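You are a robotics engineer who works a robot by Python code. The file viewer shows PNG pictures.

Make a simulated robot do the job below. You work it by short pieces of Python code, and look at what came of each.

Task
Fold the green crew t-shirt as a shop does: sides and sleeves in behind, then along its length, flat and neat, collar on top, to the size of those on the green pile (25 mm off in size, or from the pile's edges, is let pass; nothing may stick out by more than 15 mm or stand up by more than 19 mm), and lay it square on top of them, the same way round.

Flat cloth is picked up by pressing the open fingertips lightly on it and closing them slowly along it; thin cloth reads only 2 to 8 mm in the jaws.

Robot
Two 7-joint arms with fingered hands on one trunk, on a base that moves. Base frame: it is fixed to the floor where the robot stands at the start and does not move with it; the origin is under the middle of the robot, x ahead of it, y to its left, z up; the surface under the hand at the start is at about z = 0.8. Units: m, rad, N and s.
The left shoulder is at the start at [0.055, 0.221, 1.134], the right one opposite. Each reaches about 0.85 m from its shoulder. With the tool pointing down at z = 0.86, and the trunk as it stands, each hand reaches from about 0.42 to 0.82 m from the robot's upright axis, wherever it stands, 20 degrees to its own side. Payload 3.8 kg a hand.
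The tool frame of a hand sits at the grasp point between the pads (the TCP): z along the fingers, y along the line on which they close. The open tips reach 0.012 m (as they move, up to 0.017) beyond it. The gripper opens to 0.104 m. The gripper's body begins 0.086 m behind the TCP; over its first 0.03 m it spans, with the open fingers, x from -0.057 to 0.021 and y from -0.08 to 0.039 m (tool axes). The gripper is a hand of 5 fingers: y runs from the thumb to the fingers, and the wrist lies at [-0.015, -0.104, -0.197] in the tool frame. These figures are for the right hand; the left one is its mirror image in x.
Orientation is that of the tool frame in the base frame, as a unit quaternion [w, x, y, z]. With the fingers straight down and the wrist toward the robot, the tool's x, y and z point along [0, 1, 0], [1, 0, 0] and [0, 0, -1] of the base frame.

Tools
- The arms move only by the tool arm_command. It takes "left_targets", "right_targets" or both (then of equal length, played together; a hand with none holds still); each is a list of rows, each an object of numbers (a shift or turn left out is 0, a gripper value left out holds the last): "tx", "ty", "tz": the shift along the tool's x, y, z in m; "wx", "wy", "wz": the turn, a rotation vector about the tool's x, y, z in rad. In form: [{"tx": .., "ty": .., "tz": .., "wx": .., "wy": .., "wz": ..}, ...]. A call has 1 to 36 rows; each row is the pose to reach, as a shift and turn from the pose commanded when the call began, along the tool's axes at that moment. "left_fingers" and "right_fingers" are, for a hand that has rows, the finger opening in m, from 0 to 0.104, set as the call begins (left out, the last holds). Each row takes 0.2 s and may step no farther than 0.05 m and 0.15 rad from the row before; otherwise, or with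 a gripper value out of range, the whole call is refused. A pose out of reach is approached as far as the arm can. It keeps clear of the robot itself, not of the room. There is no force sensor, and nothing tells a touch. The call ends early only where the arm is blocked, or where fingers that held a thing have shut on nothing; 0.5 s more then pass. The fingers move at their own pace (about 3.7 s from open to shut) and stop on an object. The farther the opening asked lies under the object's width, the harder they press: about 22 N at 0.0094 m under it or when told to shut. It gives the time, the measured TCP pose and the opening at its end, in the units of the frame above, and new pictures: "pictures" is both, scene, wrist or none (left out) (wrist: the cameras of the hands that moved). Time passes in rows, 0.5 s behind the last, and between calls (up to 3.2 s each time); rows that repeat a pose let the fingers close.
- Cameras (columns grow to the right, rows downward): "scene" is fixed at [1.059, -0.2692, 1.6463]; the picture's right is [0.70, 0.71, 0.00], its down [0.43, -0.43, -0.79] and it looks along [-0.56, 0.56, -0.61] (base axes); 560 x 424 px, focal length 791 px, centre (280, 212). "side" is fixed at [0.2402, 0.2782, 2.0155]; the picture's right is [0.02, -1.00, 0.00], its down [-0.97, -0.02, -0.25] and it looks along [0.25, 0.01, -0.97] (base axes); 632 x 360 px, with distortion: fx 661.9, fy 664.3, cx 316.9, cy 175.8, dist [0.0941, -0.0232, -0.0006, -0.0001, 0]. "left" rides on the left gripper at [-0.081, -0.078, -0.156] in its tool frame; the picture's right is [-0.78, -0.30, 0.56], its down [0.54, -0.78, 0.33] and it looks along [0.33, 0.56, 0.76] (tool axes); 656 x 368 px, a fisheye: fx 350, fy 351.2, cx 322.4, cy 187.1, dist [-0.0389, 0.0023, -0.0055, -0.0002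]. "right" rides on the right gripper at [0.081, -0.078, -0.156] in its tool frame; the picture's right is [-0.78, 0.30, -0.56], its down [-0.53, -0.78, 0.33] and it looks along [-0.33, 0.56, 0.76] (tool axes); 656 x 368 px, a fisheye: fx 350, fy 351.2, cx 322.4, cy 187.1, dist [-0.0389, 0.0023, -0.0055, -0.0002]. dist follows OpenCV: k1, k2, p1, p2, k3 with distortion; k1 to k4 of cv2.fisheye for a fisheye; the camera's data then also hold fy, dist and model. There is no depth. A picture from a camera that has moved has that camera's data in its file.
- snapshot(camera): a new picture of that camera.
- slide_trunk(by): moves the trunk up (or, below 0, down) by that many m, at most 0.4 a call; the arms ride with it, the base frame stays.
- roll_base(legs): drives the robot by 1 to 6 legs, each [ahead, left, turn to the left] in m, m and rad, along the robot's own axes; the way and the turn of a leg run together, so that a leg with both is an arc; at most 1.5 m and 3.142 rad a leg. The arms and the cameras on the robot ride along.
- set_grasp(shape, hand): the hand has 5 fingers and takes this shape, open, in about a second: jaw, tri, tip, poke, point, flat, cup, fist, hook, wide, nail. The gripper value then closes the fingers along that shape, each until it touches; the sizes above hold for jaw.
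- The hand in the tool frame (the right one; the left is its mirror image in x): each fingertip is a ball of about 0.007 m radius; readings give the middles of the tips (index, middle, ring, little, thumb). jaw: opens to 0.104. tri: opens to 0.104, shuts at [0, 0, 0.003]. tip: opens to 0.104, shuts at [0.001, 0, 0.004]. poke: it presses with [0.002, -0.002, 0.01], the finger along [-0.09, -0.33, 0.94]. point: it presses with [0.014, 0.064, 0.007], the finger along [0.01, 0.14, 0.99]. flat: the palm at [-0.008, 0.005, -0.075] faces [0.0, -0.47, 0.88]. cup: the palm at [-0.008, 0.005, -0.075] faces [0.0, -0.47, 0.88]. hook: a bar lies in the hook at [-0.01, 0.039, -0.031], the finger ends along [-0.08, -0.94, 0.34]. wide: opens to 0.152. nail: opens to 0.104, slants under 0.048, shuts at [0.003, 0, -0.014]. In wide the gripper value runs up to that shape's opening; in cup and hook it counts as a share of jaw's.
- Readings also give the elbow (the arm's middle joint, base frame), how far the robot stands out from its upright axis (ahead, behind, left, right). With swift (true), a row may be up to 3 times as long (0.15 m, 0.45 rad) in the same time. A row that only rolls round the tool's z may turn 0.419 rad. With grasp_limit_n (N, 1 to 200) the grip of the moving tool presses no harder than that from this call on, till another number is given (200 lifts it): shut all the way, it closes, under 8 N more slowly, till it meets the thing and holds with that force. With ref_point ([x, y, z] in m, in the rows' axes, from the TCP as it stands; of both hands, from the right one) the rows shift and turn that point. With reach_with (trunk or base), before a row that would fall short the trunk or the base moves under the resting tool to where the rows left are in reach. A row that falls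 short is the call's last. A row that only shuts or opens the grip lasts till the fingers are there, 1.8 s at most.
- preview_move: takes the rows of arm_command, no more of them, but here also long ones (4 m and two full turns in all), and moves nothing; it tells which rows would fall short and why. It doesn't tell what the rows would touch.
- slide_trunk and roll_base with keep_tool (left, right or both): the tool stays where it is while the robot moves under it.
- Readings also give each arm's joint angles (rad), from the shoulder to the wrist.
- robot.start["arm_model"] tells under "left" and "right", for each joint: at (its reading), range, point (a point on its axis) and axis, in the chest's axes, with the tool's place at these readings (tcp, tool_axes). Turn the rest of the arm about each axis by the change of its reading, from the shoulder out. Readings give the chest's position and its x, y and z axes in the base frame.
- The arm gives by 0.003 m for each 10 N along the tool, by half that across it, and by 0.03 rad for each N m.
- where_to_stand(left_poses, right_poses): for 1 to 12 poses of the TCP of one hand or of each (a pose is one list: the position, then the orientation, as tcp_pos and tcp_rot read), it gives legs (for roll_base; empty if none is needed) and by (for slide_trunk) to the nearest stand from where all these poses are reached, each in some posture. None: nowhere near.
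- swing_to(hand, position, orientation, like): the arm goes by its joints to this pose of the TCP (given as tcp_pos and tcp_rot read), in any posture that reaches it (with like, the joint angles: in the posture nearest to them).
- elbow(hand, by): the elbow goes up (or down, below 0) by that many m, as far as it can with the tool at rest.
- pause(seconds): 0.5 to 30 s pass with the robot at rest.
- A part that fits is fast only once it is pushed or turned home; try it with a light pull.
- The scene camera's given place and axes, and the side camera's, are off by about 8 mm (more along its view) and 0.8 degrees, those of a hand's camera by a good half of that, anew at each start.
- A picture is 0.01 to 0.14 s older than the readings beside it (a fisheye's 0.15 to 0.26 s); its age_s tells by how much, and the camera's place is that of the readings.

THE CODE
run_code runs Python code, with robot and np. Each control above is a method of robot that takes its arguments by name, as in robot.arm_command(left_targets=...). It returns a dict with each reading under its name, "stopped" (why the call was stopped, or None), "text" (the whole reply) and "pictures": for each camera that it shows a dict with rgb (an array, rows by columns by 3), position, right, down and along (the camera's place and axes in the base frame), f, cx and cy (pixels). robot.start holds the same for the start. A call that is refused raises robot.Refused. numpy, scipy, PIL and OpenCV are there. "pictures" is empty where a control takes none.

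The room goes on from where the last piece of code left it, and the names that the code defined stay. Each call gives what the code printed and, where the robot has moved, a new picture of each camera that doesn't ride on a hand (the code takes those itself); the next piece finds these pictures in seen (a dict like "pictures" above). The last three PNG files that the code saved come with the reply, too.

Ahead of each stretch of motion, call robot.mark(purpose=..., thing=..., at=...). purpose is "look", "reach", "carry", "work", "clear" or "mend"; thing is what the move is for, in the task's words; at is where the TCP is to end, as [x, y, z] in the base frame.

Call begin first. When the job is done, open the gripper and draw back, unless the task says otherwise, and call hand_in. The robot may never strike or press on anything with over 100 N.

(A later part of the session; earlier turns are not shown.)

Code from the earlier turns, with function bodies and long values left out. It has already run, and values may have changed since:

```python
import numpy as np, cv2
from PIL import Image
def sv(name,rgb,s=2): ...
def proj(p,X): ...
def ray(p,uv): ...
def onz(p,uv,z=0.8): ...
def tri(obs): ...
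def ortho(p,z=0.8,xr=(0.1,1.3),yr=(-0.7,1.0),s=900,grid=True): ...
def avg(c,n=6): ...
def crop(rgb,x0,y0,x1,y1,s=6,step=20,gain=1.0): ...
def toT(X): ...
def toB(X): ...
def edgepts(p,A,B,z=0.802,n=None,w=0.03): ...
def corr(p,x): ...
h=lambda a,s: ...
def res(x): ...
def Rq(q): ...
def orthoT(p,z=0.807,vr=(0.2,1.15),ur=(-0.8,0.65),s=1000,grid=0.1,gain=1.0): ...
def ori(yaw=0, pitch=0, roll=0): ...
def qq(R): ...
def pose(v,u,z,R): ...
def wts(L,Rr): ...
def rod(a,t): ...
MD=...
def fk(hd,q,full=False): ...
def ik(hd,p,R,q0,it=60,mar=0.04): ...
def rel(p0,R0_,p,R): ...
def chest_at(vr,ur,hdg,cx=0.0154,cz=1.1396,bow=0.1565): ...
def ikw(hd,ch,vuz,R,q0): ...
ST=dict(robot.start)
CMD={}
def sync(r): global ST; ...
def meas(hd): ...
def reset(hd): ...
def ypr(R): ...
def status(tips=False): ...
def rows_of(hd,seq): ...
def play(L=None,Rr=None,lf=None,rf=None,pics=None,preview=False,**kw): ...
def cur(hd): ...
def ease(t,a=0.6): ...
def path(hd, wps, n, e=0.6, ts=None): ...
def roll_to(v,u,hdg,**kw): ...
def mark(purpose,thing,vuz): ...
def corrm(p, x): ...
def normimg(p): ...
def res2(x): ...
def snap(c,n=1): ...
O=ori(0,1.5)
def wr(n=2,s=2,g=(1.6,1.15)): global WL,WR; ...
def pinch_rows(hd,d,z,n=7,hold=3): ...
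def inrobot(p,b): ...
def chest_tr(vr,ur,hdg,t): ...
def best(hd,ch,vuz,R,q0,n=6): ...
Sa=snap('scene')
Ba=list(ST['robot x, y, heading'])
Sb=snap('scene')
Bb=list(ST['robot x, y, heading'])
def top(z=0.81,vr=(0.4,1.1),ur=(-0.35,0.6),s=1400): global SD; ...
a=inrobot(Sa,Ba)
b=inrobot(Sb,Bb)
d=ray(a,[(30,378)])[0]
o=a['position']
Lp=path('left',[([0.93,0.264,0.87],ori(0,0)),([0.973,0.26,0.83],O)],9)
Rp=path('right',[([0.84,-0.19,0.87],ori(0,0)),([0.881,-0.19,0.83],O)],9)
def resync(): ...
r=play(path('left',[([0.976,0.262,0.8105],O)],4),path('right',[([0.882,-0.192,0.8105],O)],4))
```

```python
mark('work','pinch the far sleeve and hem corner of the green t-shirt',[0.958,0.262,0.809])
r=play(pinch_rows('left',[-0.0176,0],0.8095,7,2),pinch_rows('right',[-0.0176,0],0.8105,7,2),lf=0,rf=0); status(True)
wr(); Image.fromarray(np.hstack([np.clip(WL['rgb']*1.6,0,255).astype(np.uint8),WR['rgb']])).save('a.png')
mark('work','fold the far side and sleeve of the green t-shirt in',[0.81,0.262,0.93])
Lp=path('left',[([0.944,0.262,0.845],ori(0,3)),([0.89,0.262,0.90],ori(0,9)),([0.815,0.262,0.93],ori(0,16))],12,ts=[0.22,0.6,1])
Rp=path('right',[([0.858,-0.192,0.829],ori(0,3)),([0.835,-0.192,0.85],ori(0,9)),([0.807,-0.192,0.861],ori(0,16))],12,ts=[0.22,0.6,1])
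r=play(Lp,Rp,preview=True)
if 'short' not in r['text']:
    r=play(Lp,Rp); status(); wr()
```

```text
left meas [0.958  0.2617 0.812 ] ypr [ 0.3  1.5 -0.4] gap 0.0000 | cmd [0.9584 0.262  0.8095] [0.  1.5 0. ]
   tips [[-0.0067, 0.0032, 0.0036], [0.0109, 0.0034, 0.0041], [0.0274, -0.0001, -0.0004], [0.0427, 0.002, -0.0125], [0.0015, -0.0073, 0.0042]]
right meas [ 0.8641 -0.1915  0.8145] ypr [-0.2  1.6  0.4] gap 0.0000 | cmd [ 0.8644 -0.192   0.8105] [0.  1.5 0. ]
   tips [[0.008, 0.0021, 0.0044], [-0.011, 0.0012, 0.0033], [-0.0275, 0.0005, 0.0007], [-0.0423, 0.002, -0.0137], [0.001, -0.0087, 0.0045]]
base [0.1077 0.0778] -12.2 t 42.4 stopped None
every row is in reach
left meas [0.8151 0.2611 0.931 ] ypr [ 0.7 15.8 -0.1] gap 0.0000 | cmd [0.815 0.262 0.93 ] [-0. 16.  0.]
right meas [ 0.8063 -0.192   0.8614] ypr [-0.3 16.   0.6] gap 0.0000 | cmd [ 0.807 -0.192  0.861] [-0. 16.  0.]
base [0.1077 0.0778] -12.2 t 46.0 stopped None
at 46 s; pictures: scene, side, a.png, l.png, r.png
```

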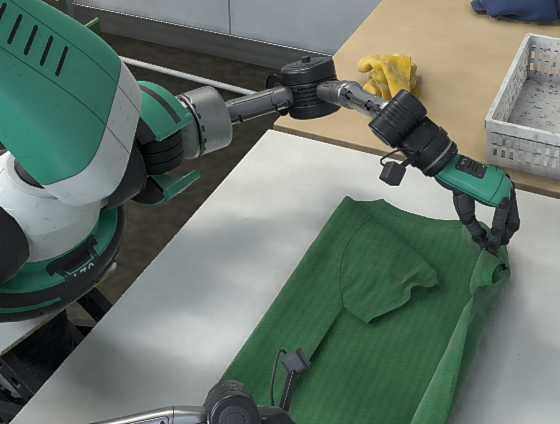

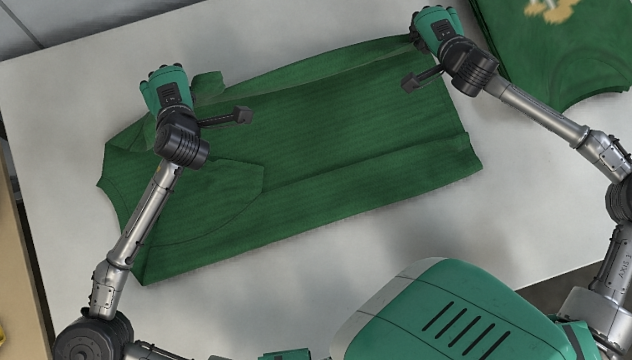

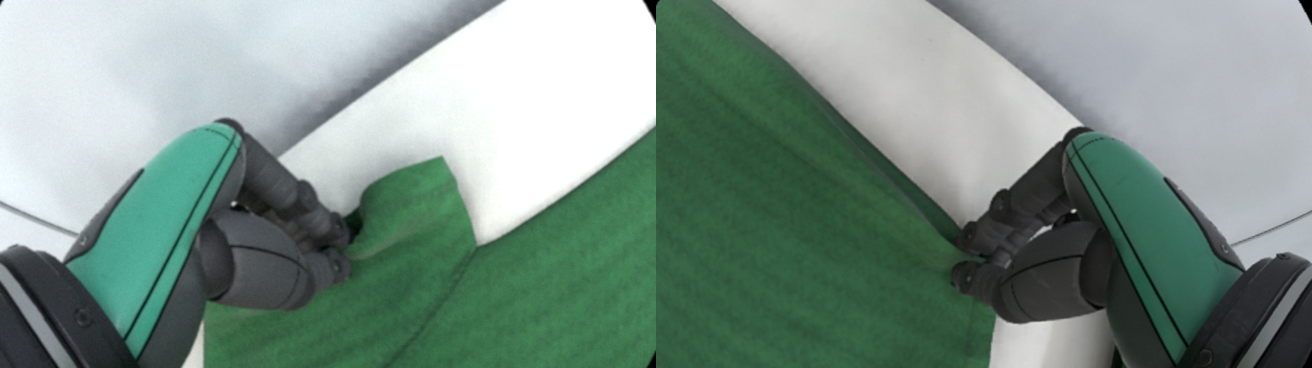

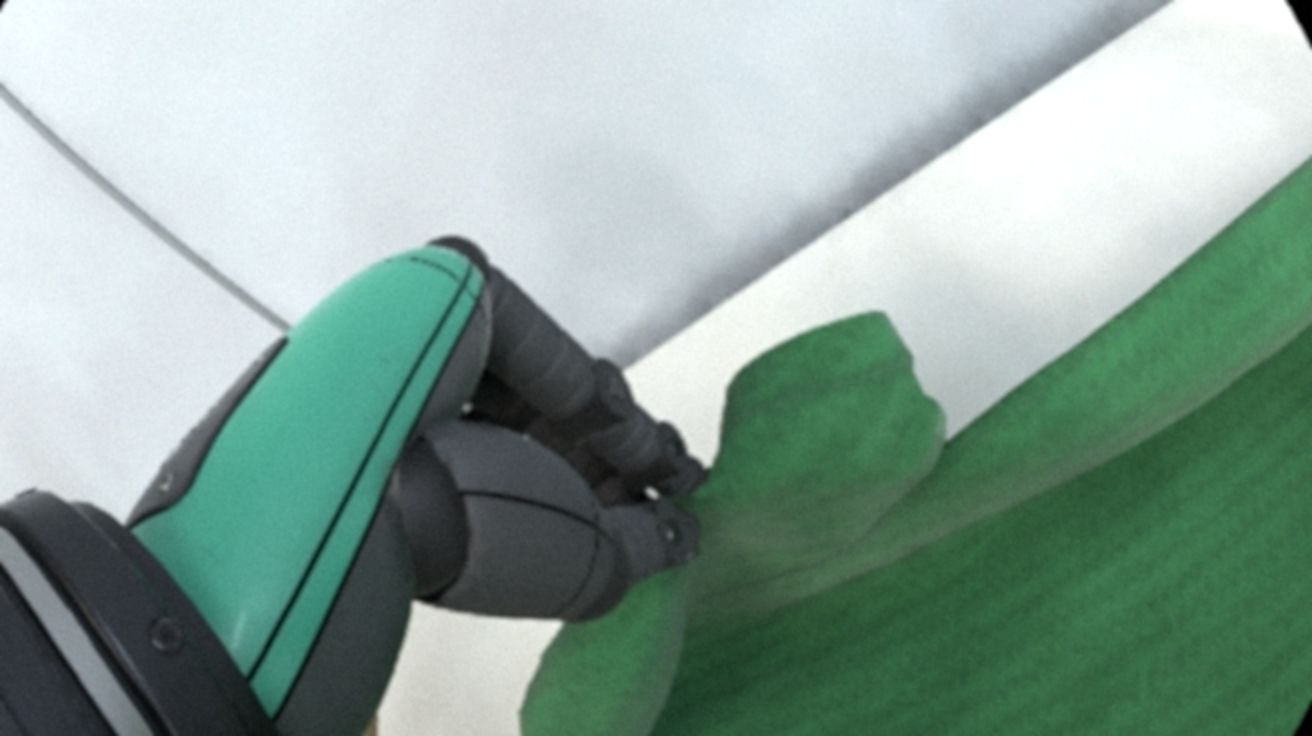

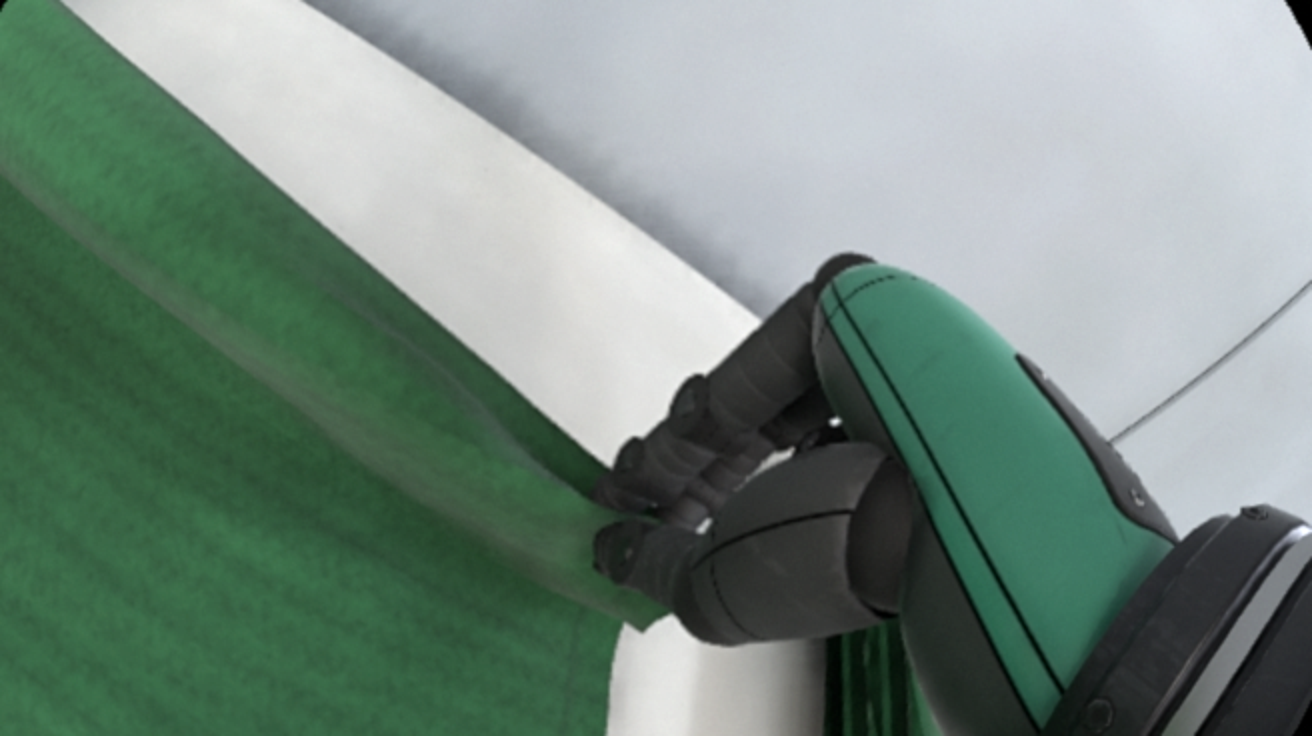

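```python
mark('work','fold the far side and sleeve of the green t-shirt in',[0.667,0.262,0.845])
r=sync(robot.slide_trunk(by=0.14,keep_tool='both')); status(); resync()
Lp=path('left',[([0.755,0.262,0.917],ori(0,27)),([0.70,0.262,0.882],ori(0,39)),([0.668,0.262,0.845],ori(0,47))],13)
Rp=path('right',[([0.787,-0.192,0.859],ori(0,27)),([0.770,-0.192,0.85],ori(0,39)),([0.761,-0.192,0.838],ori(0,47))],13,ts=[0.36,0.72,1])
r=play(Lp,Rp,preview=True)
if 'short' not in r['text']:
    r=play(Lp,Rp); status(); wr(); top(); print(ST['left_elbow'],ST['right_elbow'])
```

```text
left meas [0.8154 0.2612 0.9297] ypr [ 0.7 15.8 -0.1] gap 0.0000 | cmd [0.815 0.262 0.93 ] [-0. 16.  0.]
right meas [ 0.8063 -0.1919  0.8602] ypr [-0.1 16.   0.3] gap 0.0000 | cmd [ 0.807 -0.192  0.861] [-0. 16.  0.]
base [0.1077 0.0778] -12.2 t 48.9 stopped None
right hand would fall short: row 6, 7, 8, 9, 10, 11, 12, 13 (row 6: joint 5 at its end (1 is at the shoulder); short by 0.003 m and 0.035 rad; another posture of the arm reaches the last pose; with reach_with the robot looks for a place from which the rows are in reach)
at 49 s; pictures: scene, side
```

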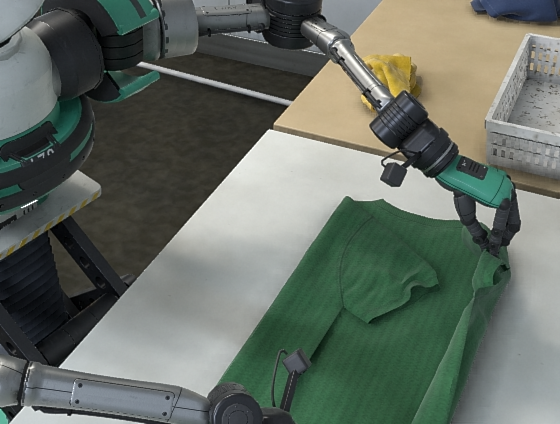

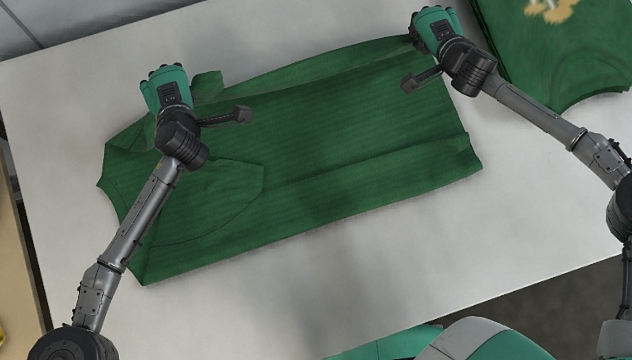

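```python
def chest_now(): return np.array(ST['chest position']),np.array(ST['chest axes']).T
print(ST['left_joint angles'],ST['right_joint angles'],toT(ST['left_elbow']),toT(ST['right_elbow']))
def family(hd,ch,vuz,R,n=40,seed=0):
    rs=np.random.RandomState(seed); out=[]; m=MD[hd]
    p=ch[1].T@(toB(vuz)-ch[0]); Rm=ch[1].T@R.as_matrix()
    for i in range(n):
        q0=m['rng'][:,0]+rs.rand(7)*(m['rng'][:,1]-m['rng'][:,0]); q=q0
        for k in range(5): q,e,pts=ik(hd,p,Rm,q,it=12,mar=0.02)
        if e<1e-3: out.append(np.r_[q,toT(ch[0]+ch[1]@pts[3])])
    out=np.array(out).reshape(-1,10); return out[np.lexsort((out[:,9],np.sign(out[:,5])))]
ch=chest_now()
print(family('right',ch,[0.807,-0.192,0.861],ori(0,16),50).round(2))
print(family('right',ch,[0.761,-0.192,0.838],ori(0,47),50).round(2))
```

```text
[1.609, 1.1, -1.545, 1.681, 0.717, -0.932, 1.105] [1.639, 0.485, -1.782, 1.141, -2.25, 0.552, -2.22] [0.4096 0.4869 1.117 ] [ 0.3525 -0.3185  1.1051]
[[ 0.91 -0.11 -0.04  1.14  0.07 -0.98 -0.14  0.33 -0.17  0.94]
 [ 0.91 -0.14  0.    1.14  0.04 -0.98 -0.17  0.34 -0.16  0.94]
 [ 0.91 -0.18  0.07  1.14 -0.   -0.98 -0.22  0.34 -0.15  0.95]
 [ 0.94  0.06 -0.29  1.14  0.23 -0.96  0.04  0.33 -0.21  0.95]
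 [ 0.92 -0.24  0.15  1.14 -0.05 -0.98 -0.29  0.34 -0.14  0.95]
 [ 0.95  0.1  -0.34  1.14  0.26 -0.95  0.08  0.33 -0.22  0.95]
 [ 0.95  0.1  -0.35  1.14  0.26 -0.95  0.08  0.33 -0.22  0.95]
 [ 0.95 -0.35  0.32  1.14 -0.16 -0.97 -0.4   0.34 -0.11  0.96]
 [ 1.    0.2  -0.51  1.14  0.36 -0.92  0.2   0.33 -0.25  0.96]
 [ 0.96 -0.38  0.38  1.14 -0.19 -0.97 -0.44  0.35 -0.1   0.96]
 [ 1.11  0.34 -0.8   1.14  0.51 -0.85  0.39  0.33 -0.28  0.99]
 [ 1.18  0.39 -0.95  1.14  0.58 -0.82  0.47  0.33 -0.29  1.  ]
 [ 1.22  0.42 -1.03  1.14  0.62 -0.79  0.52  0.34 -0.3   1.01]
 [ 1.44  0.49 -1.44  1.14  0.77 -0.67  0.74  0.34 -0.32  1.06]
 [ 1.69  0.47 -1.87  1.14  0.92 -0.52  0.97  0.36 -0.32  1.12]
 [ 1.72  0.46 -1.92  1.14  0.93 -0.51  1.    0.36 -0.31  1.12]
 [ 0.98  0.17 -0.45  1.14 -2.82  0.93 -2.98  0.33 -0.24  0.96]
 [ 0.98  0.17 -0.45  1.14 -2.82  0.93 -2.98  0.33 -0.24  0.96]
 [ 0.99  0.18 -0.49  1.14 -2.8   0.93 -2.96  0.33 -0.24  0.96]
 [ 1.01  0.22 -0.55  1.14 -2.77  0.91 -2.92  0.33 -0.25  0.96]
 [ 1.2   0.4  -0.98  1.14 -2.55  0.81 -2.65  0.34 -0.3   1.01]
 [ 1.24  0.43 -1.06  1.14 -2.51  0.78 -2.61  0.34 -0.3   1.02]
 [ 1.97  0.3  -2.44  1.14 -2.12  0.29 -1.77  0.37 -0.28  1.18]
 [ 1.99  0.27 -2.5   1.14 -2.12  0.26 -1.71  0.38 -0.27  1.19]]
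[[ 0.44 -0.02 -0.09  1.48  0.39 -0.32 -0.38  0.22 -0.17  0.86]
 [ 0.44 -0.02 -0.09  1.48  0.38 -0.32 -0.36  0.22 -0.17  0.86]
 [ 0.43 -0.09 -0.02  1.48  0.48 -0.35 -0.56  0.22 -0.15  0.86]
 [ 0.45  0.06 -0.17  1.48  0.25 -0.3  -0.14  0.22 -0.19  0.86]
 [ 0.43 -0.17  0.05  1.48  0.55 -0.38 -0.72  0.23 -0.13  0.87]
 [ 0.43 -0.17  0.06  1.48  0.56 -0.38 -0.73  0.23 -0.13  0.87]
 [ 0.44 -0.22  0.11  1.48  0.59 -0.4  -0.82  0.23 -0.12  0.87]
 [ 0.45 -0.28  0.17  1.48  0.62 -0.44 -0.93  0.23 -0.1   0.87]
 [ 0.52  0.29 -0.42  1.48 -0.21 -0.29  0.6   0.22 -0.25  0.88]
 [ 0.47 -0.38  0.28  1.48  0.66 -0.49 -1.1   0.24 -0.08  0.88]
 [ 0.47 -0.38  0.28  1.48  0.66 -0.49 -1.1   0.24 -0.08  0.88]
 [ 0.82  0.62 -0.99  1.48 -0.65 -0.47  1.58  0.25 -0.33  0.95]
 [ 0.97  0.68 -1.2   1.48 -0.67 -0.54  1.76  0.26 -0.35  0.97]
 [ 1.8   0.49 -2.43  1.48 -0.49 -0.92  2.57  0.35 -0.33  1.13]
 [ 1.81  0.47 -2.46  1.48 -0.48 -0.93  2.59  0.35 -0.32  1.13]
 [ 0.45 -0.29  0.19  1.48 -2.51  0.45  2.18  0.24 -0.1   0.87]
 [ 0.54  0.33 -0.48  1.48  2.84  0.3  -2.38  0.22 -0.26  0.88]
 [ 0.61  0.44 -0.62  1.48  2.68  0.34 -2.07  0.23 -0.29  0.9 ]
 [ 0.65  0.49 -0.71  1.48  2.61  0.37 -1.92  0.23 -0.3   0.91]
 [ 0.79  0.6  -0.94  1.48  2.5   0.45 -1.62  0.24 -0.33  0.94]
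 [ 0.99  0.68 -1.24  1.48  2.47  0.56 -1.35  0.26 -0.35  0.98]
 [ 1.01  0.69 -1.26  1.48  2.47  0.56 -1.33  0.26 -0.35  0.98]]
at 49 s; pictures: none, as the robot has not moved
```

```python
for yaw in(0,10,20,28):
  for pt in(25,30,35,40,45):
    Rp=path('right',[([0.787,-0.192,0.859],ori(yaw*0.55,16+(pt-16)*0.35)),([0.770,-0.192,0.85],ori(yaw*0.9,16+(pt-16)*0.75)),([0.761,-0.192,0.838],ori(yaw,pt))],13,ts=[0.36,0.72,1])
    r=robot.preview_move(right_targets=rows_of('right',Rp)); print(yaw,pt,r['text'].split('\n')[0][:130])
```

```text
0 25 every row is in reach
0 30 right hand would fall short: row 10, 11, 12, 13 (row 10: joint 5 at its end (1 is at the shoulder); short by 0.004 m and 0.017 rad
0 35 right hand would fall short: row 8, 9, 10, 11, 12, 13 (row 8: joint 5 at its end (1 is at the shoulder); short by 0.004 m and 0.03
0 40 right hand would fall short: row 7, 8, 9, 10, 11, 12, 13 (row 7: joint 5 at its end (1 is at the shoulder); short by 0.004 m and 0
0 45 right hand would fall short: row 7, 8, 9, 10, 11, 12, 13 (row 7: joint 5 at its end (1 is at the shoulder); short by 0.007 m and 0
10 25 every row is in reach
10 30 every row is in reach
10 35 every row is in reach
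10 40 every row is in reach
10 45 every row is in reach
20 25 every row is in reach
20 30 every row is in reach
20 35 every row is in reach
20 40 every row is in reach
20 45 every row is in reach
28 25 every row is in reach
28 30 every row is in reach
28 35 every row is in reach
28 40 every row is in reach
28 45 every row is in reach
at 49 s; pictures: scene, side
```

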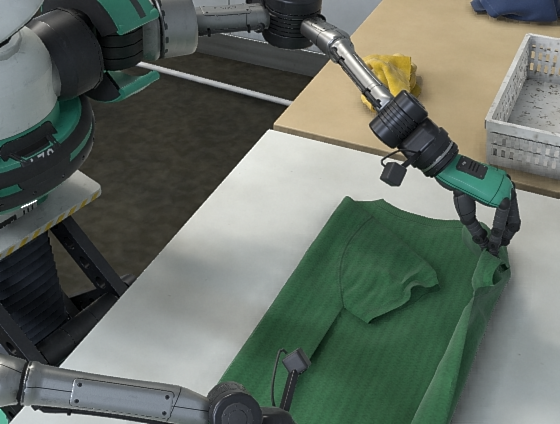

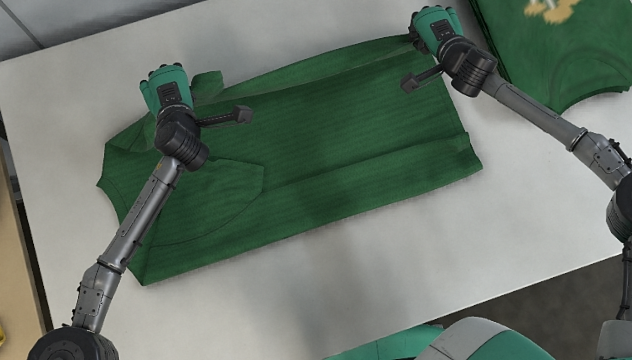

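```python
Rp=path('right',[([0.787,-0.192,0.859],ori(6,26)),([0.770,-0.192,0.85],ori(10,38)),([0.761,-0.192,0.838],ori(11,45))],13,ts=[0.36,0.72,1])
r=play(Lp,Rp,preview=True)
if 'short' not in r['text']:
    r=play(Lp,Rp); status(); wr(); top(); print(toT(ST['left_elbow']),toT(ST['right_elbow']),ST['right_joint angles'],ST['left_joint angles'])
```

```text
every row is in reach
left meas [0.6679 0.2606 0.8479] ypr [ 0.7 47.  -0.3] gap 0.0000 | cmd [0.668 0.262 0.845] [ 0. 47.  0.]
right meas [ 0.7611 -0.1918  0.8399] ypr [10.3 45.5  0.5] gap 0.0000 | cmd [ 0.761 -0.192  0.838] [11. 45.  0.]
base [0.1077 0.0778] -12.2 t 52.3 stopped None
[0.3383 0.5332 1.0741] [ 0.2319 -0.3124  0.9181] [0.674, 0.522, -0.653, 1.435, -2.876, 0.176, -2.695] [1.121, 1.332, -1.726, 2.196, -0.667, -1.239, 2.054]
at 53 s; pictures: scene, side, l.png, r.png, t.png
```

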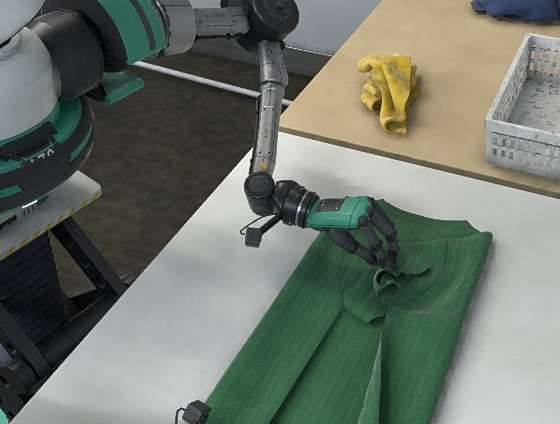

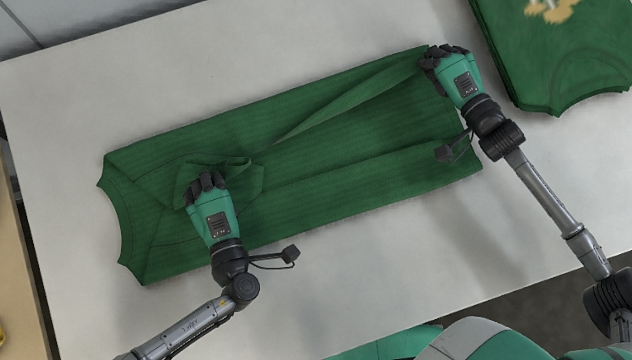

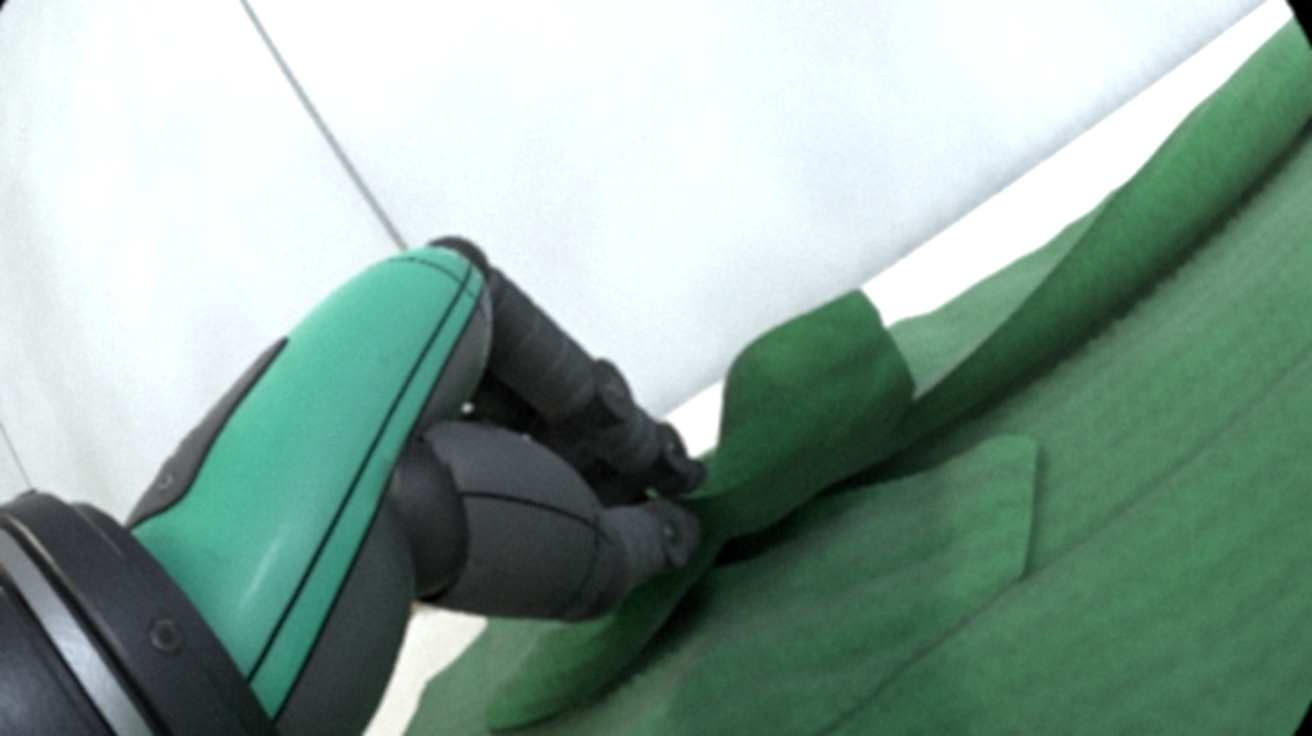

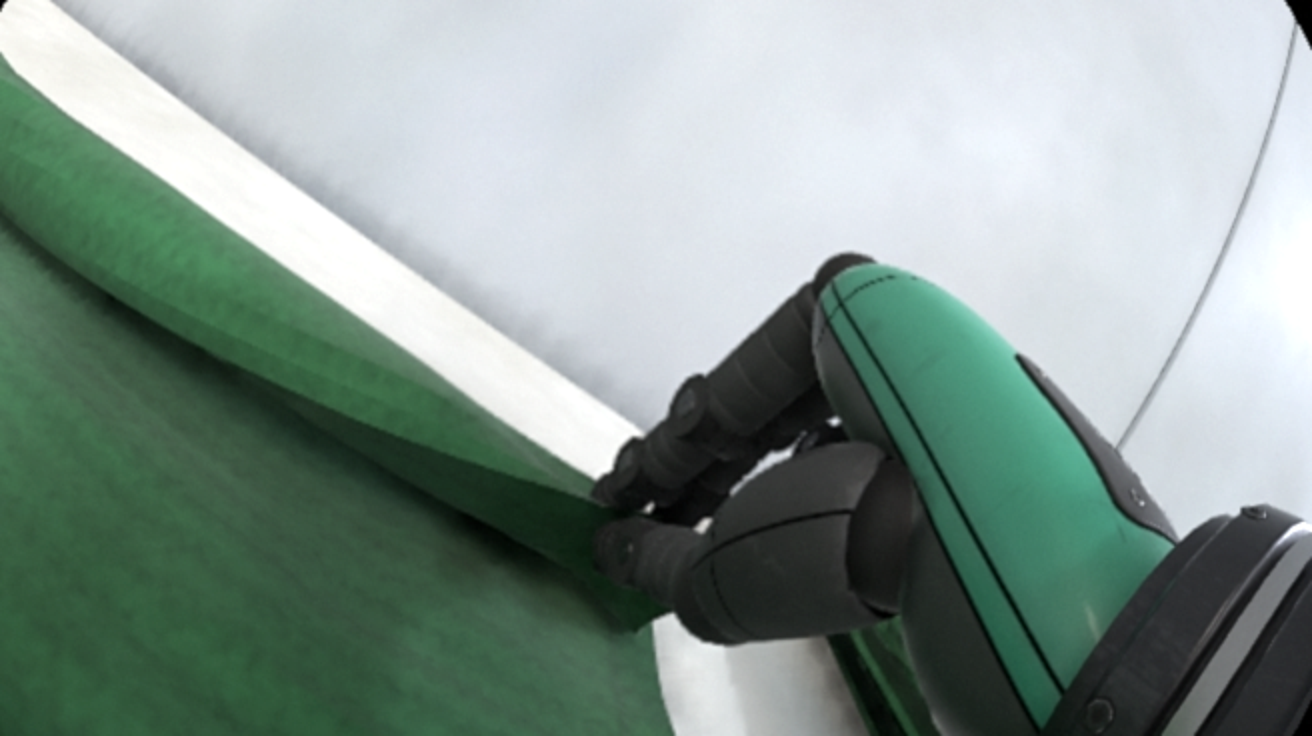

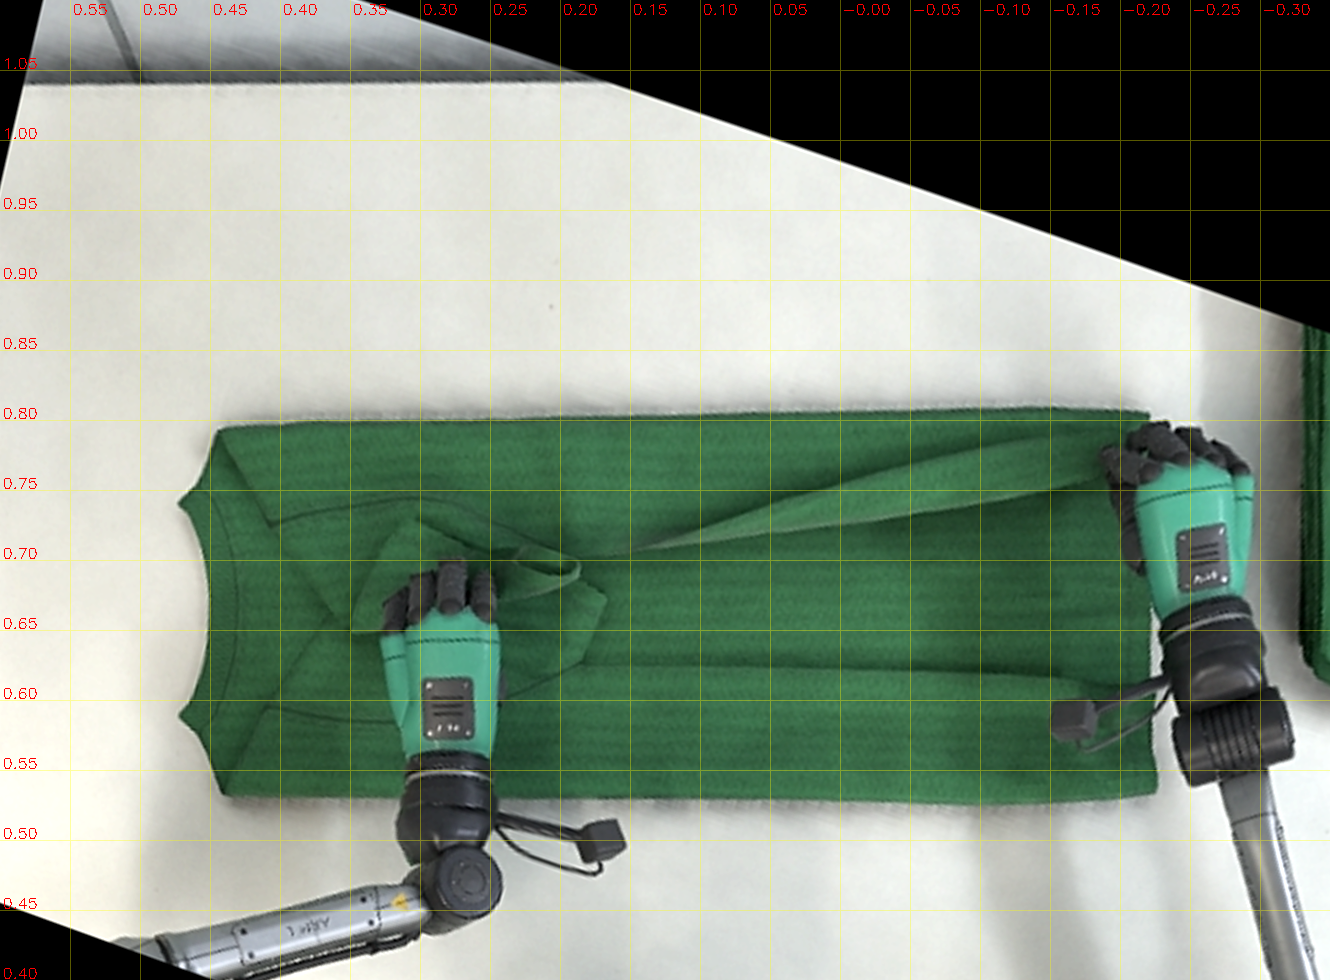

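```python
r=play(path('left',[([0.673,0.262,0.844],ori(0,47))],2),path('right',[([0.749,-0.192,0.837],ori(11,44))],2))
mark('clear','far side of the green t-shirt',[0.58,0.20,0.90])
Lp=path('left',[([0.672,0.263,0.849],ori(0,42)),([0.625,0.272,0.843],ori(0,12)),([0.58,0.272,0.846],ori(0,0)),([0.58,0.20,0.90],ori(0,0))],19,e=0.3,ts=[0.24,0.52,0.74,1])
Rp=path('right',[([0.748,-0.192,0.841],ori(11,40)),([0.712,-0.192,0.837],ori(11,14)),([0.685,-0.192,0.842],ori(11,4)),([0.70,-0.192,0.90],ori(20,0))],19,e=0.3,ts=[0.24,0.52,0.74,1])
r=play(Lp,Rp,preview=True)
if 'short' not in r['text']:
    r=play(Lp,Rp,lf=0.034,rf=0.034); status(); wr(); top()
```

```text
every row is in reach
left meas [0.5801 0.1987 0.9023] ypr [ 0.3  0.2 -0. ] gap 0.0360 | cmd [0.58 0.2  0.9 ] [-0. -0.  0.]
right meas [ 0.6995 -0.193   0.9018] ypr [19.9  0.4  0.4] gap 0.0350 | cmd [ 0.7   -0.192  0.9  ] [20. -0.  0.]
base [0.1077 0.0778] -12.2 t 57.7 stopped None
at 58 s; pictures: scene, side, l.png, r.png, t.png
```

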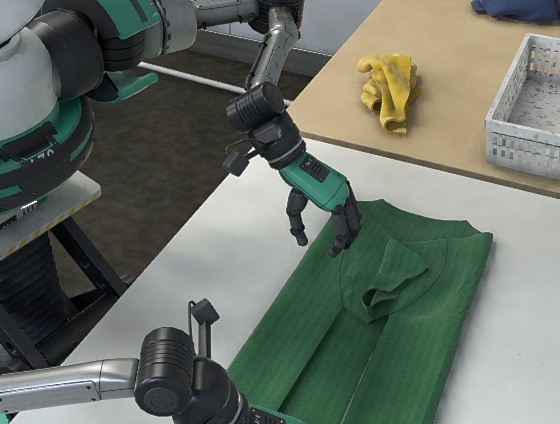

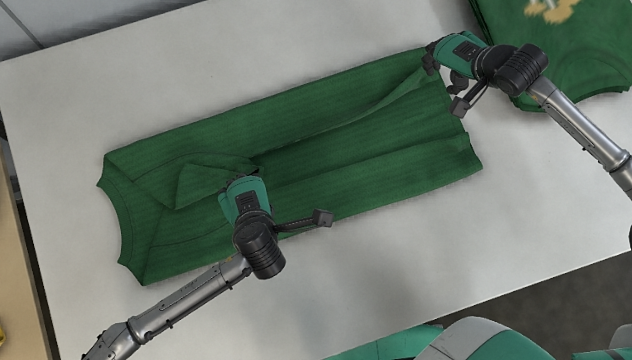

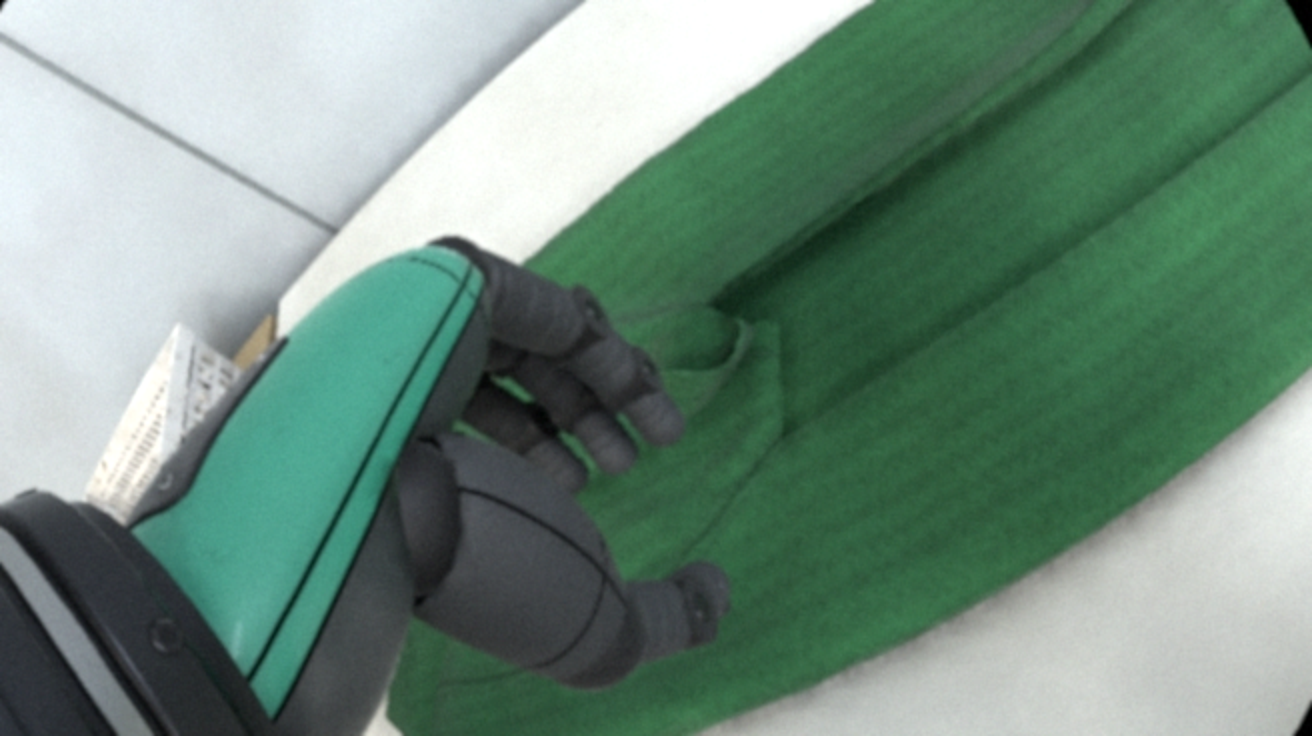

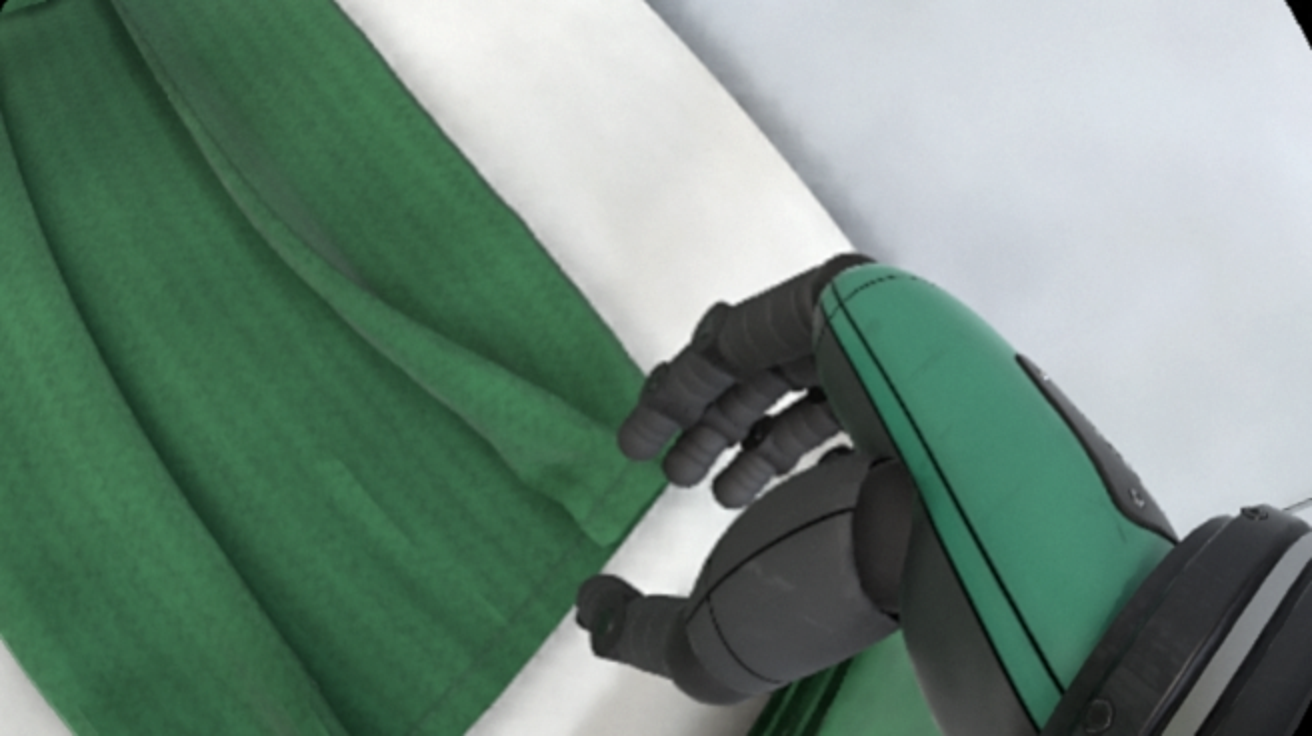

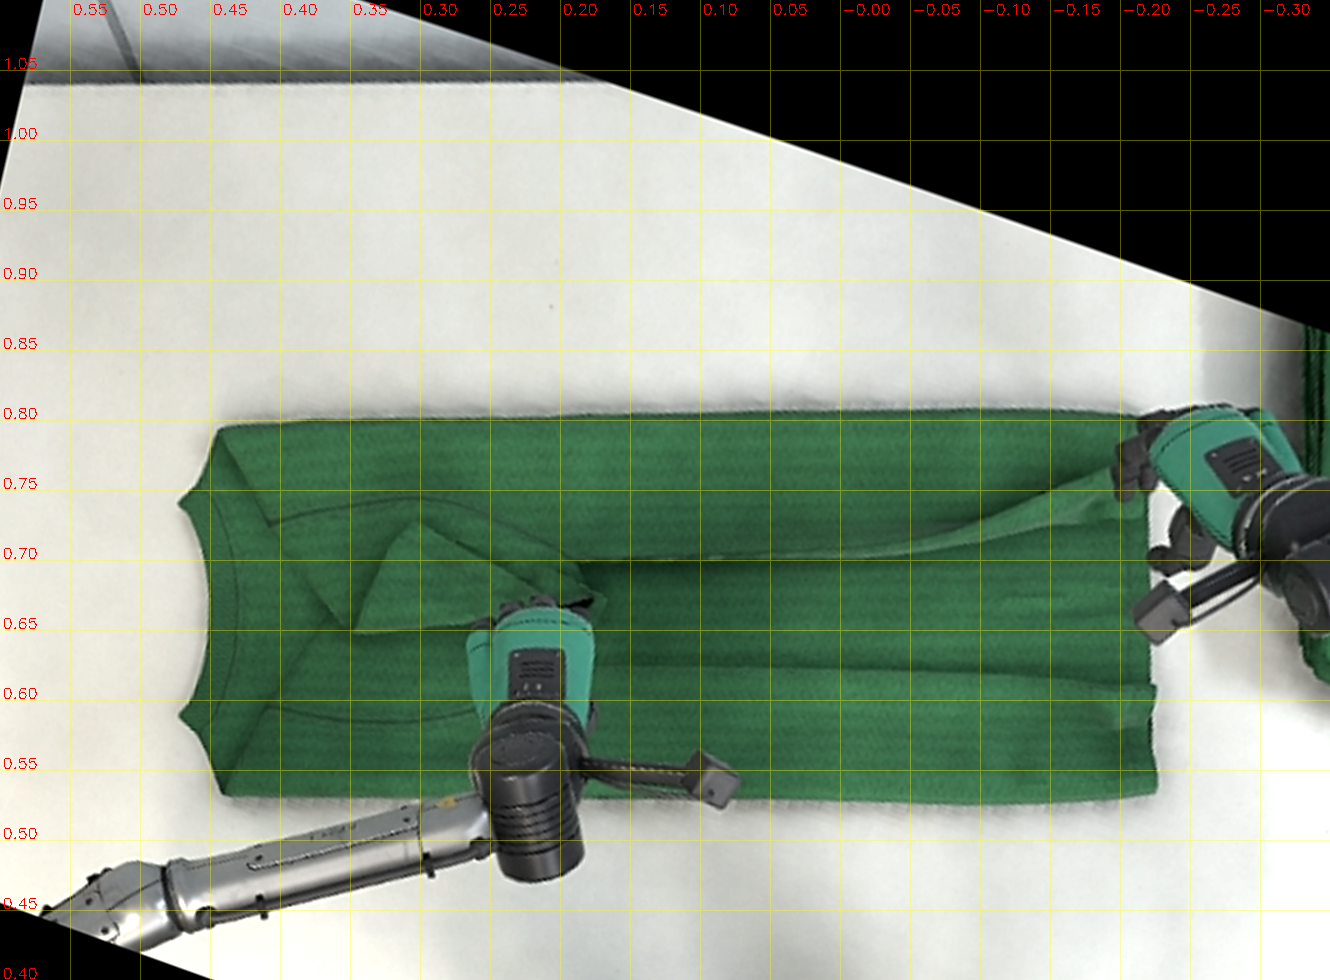

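```python
SC=snap('scene',3); SD=snap('side',3)
Image.fromarray(crop(SC['rgb'],320,190,500,350,7,gain=1.6)).save('a.png')
Image.fromarray(crop(SD['rgb'],130,120,300,230,8,gain=1.8)).save('b.png')
Image.fromarray(crop(SD['rgb'],330,30,500,190,7,gain=1.8)).save('c.png')
```

```text
at 58 s; pictures: a.png, b.png, c.png
```

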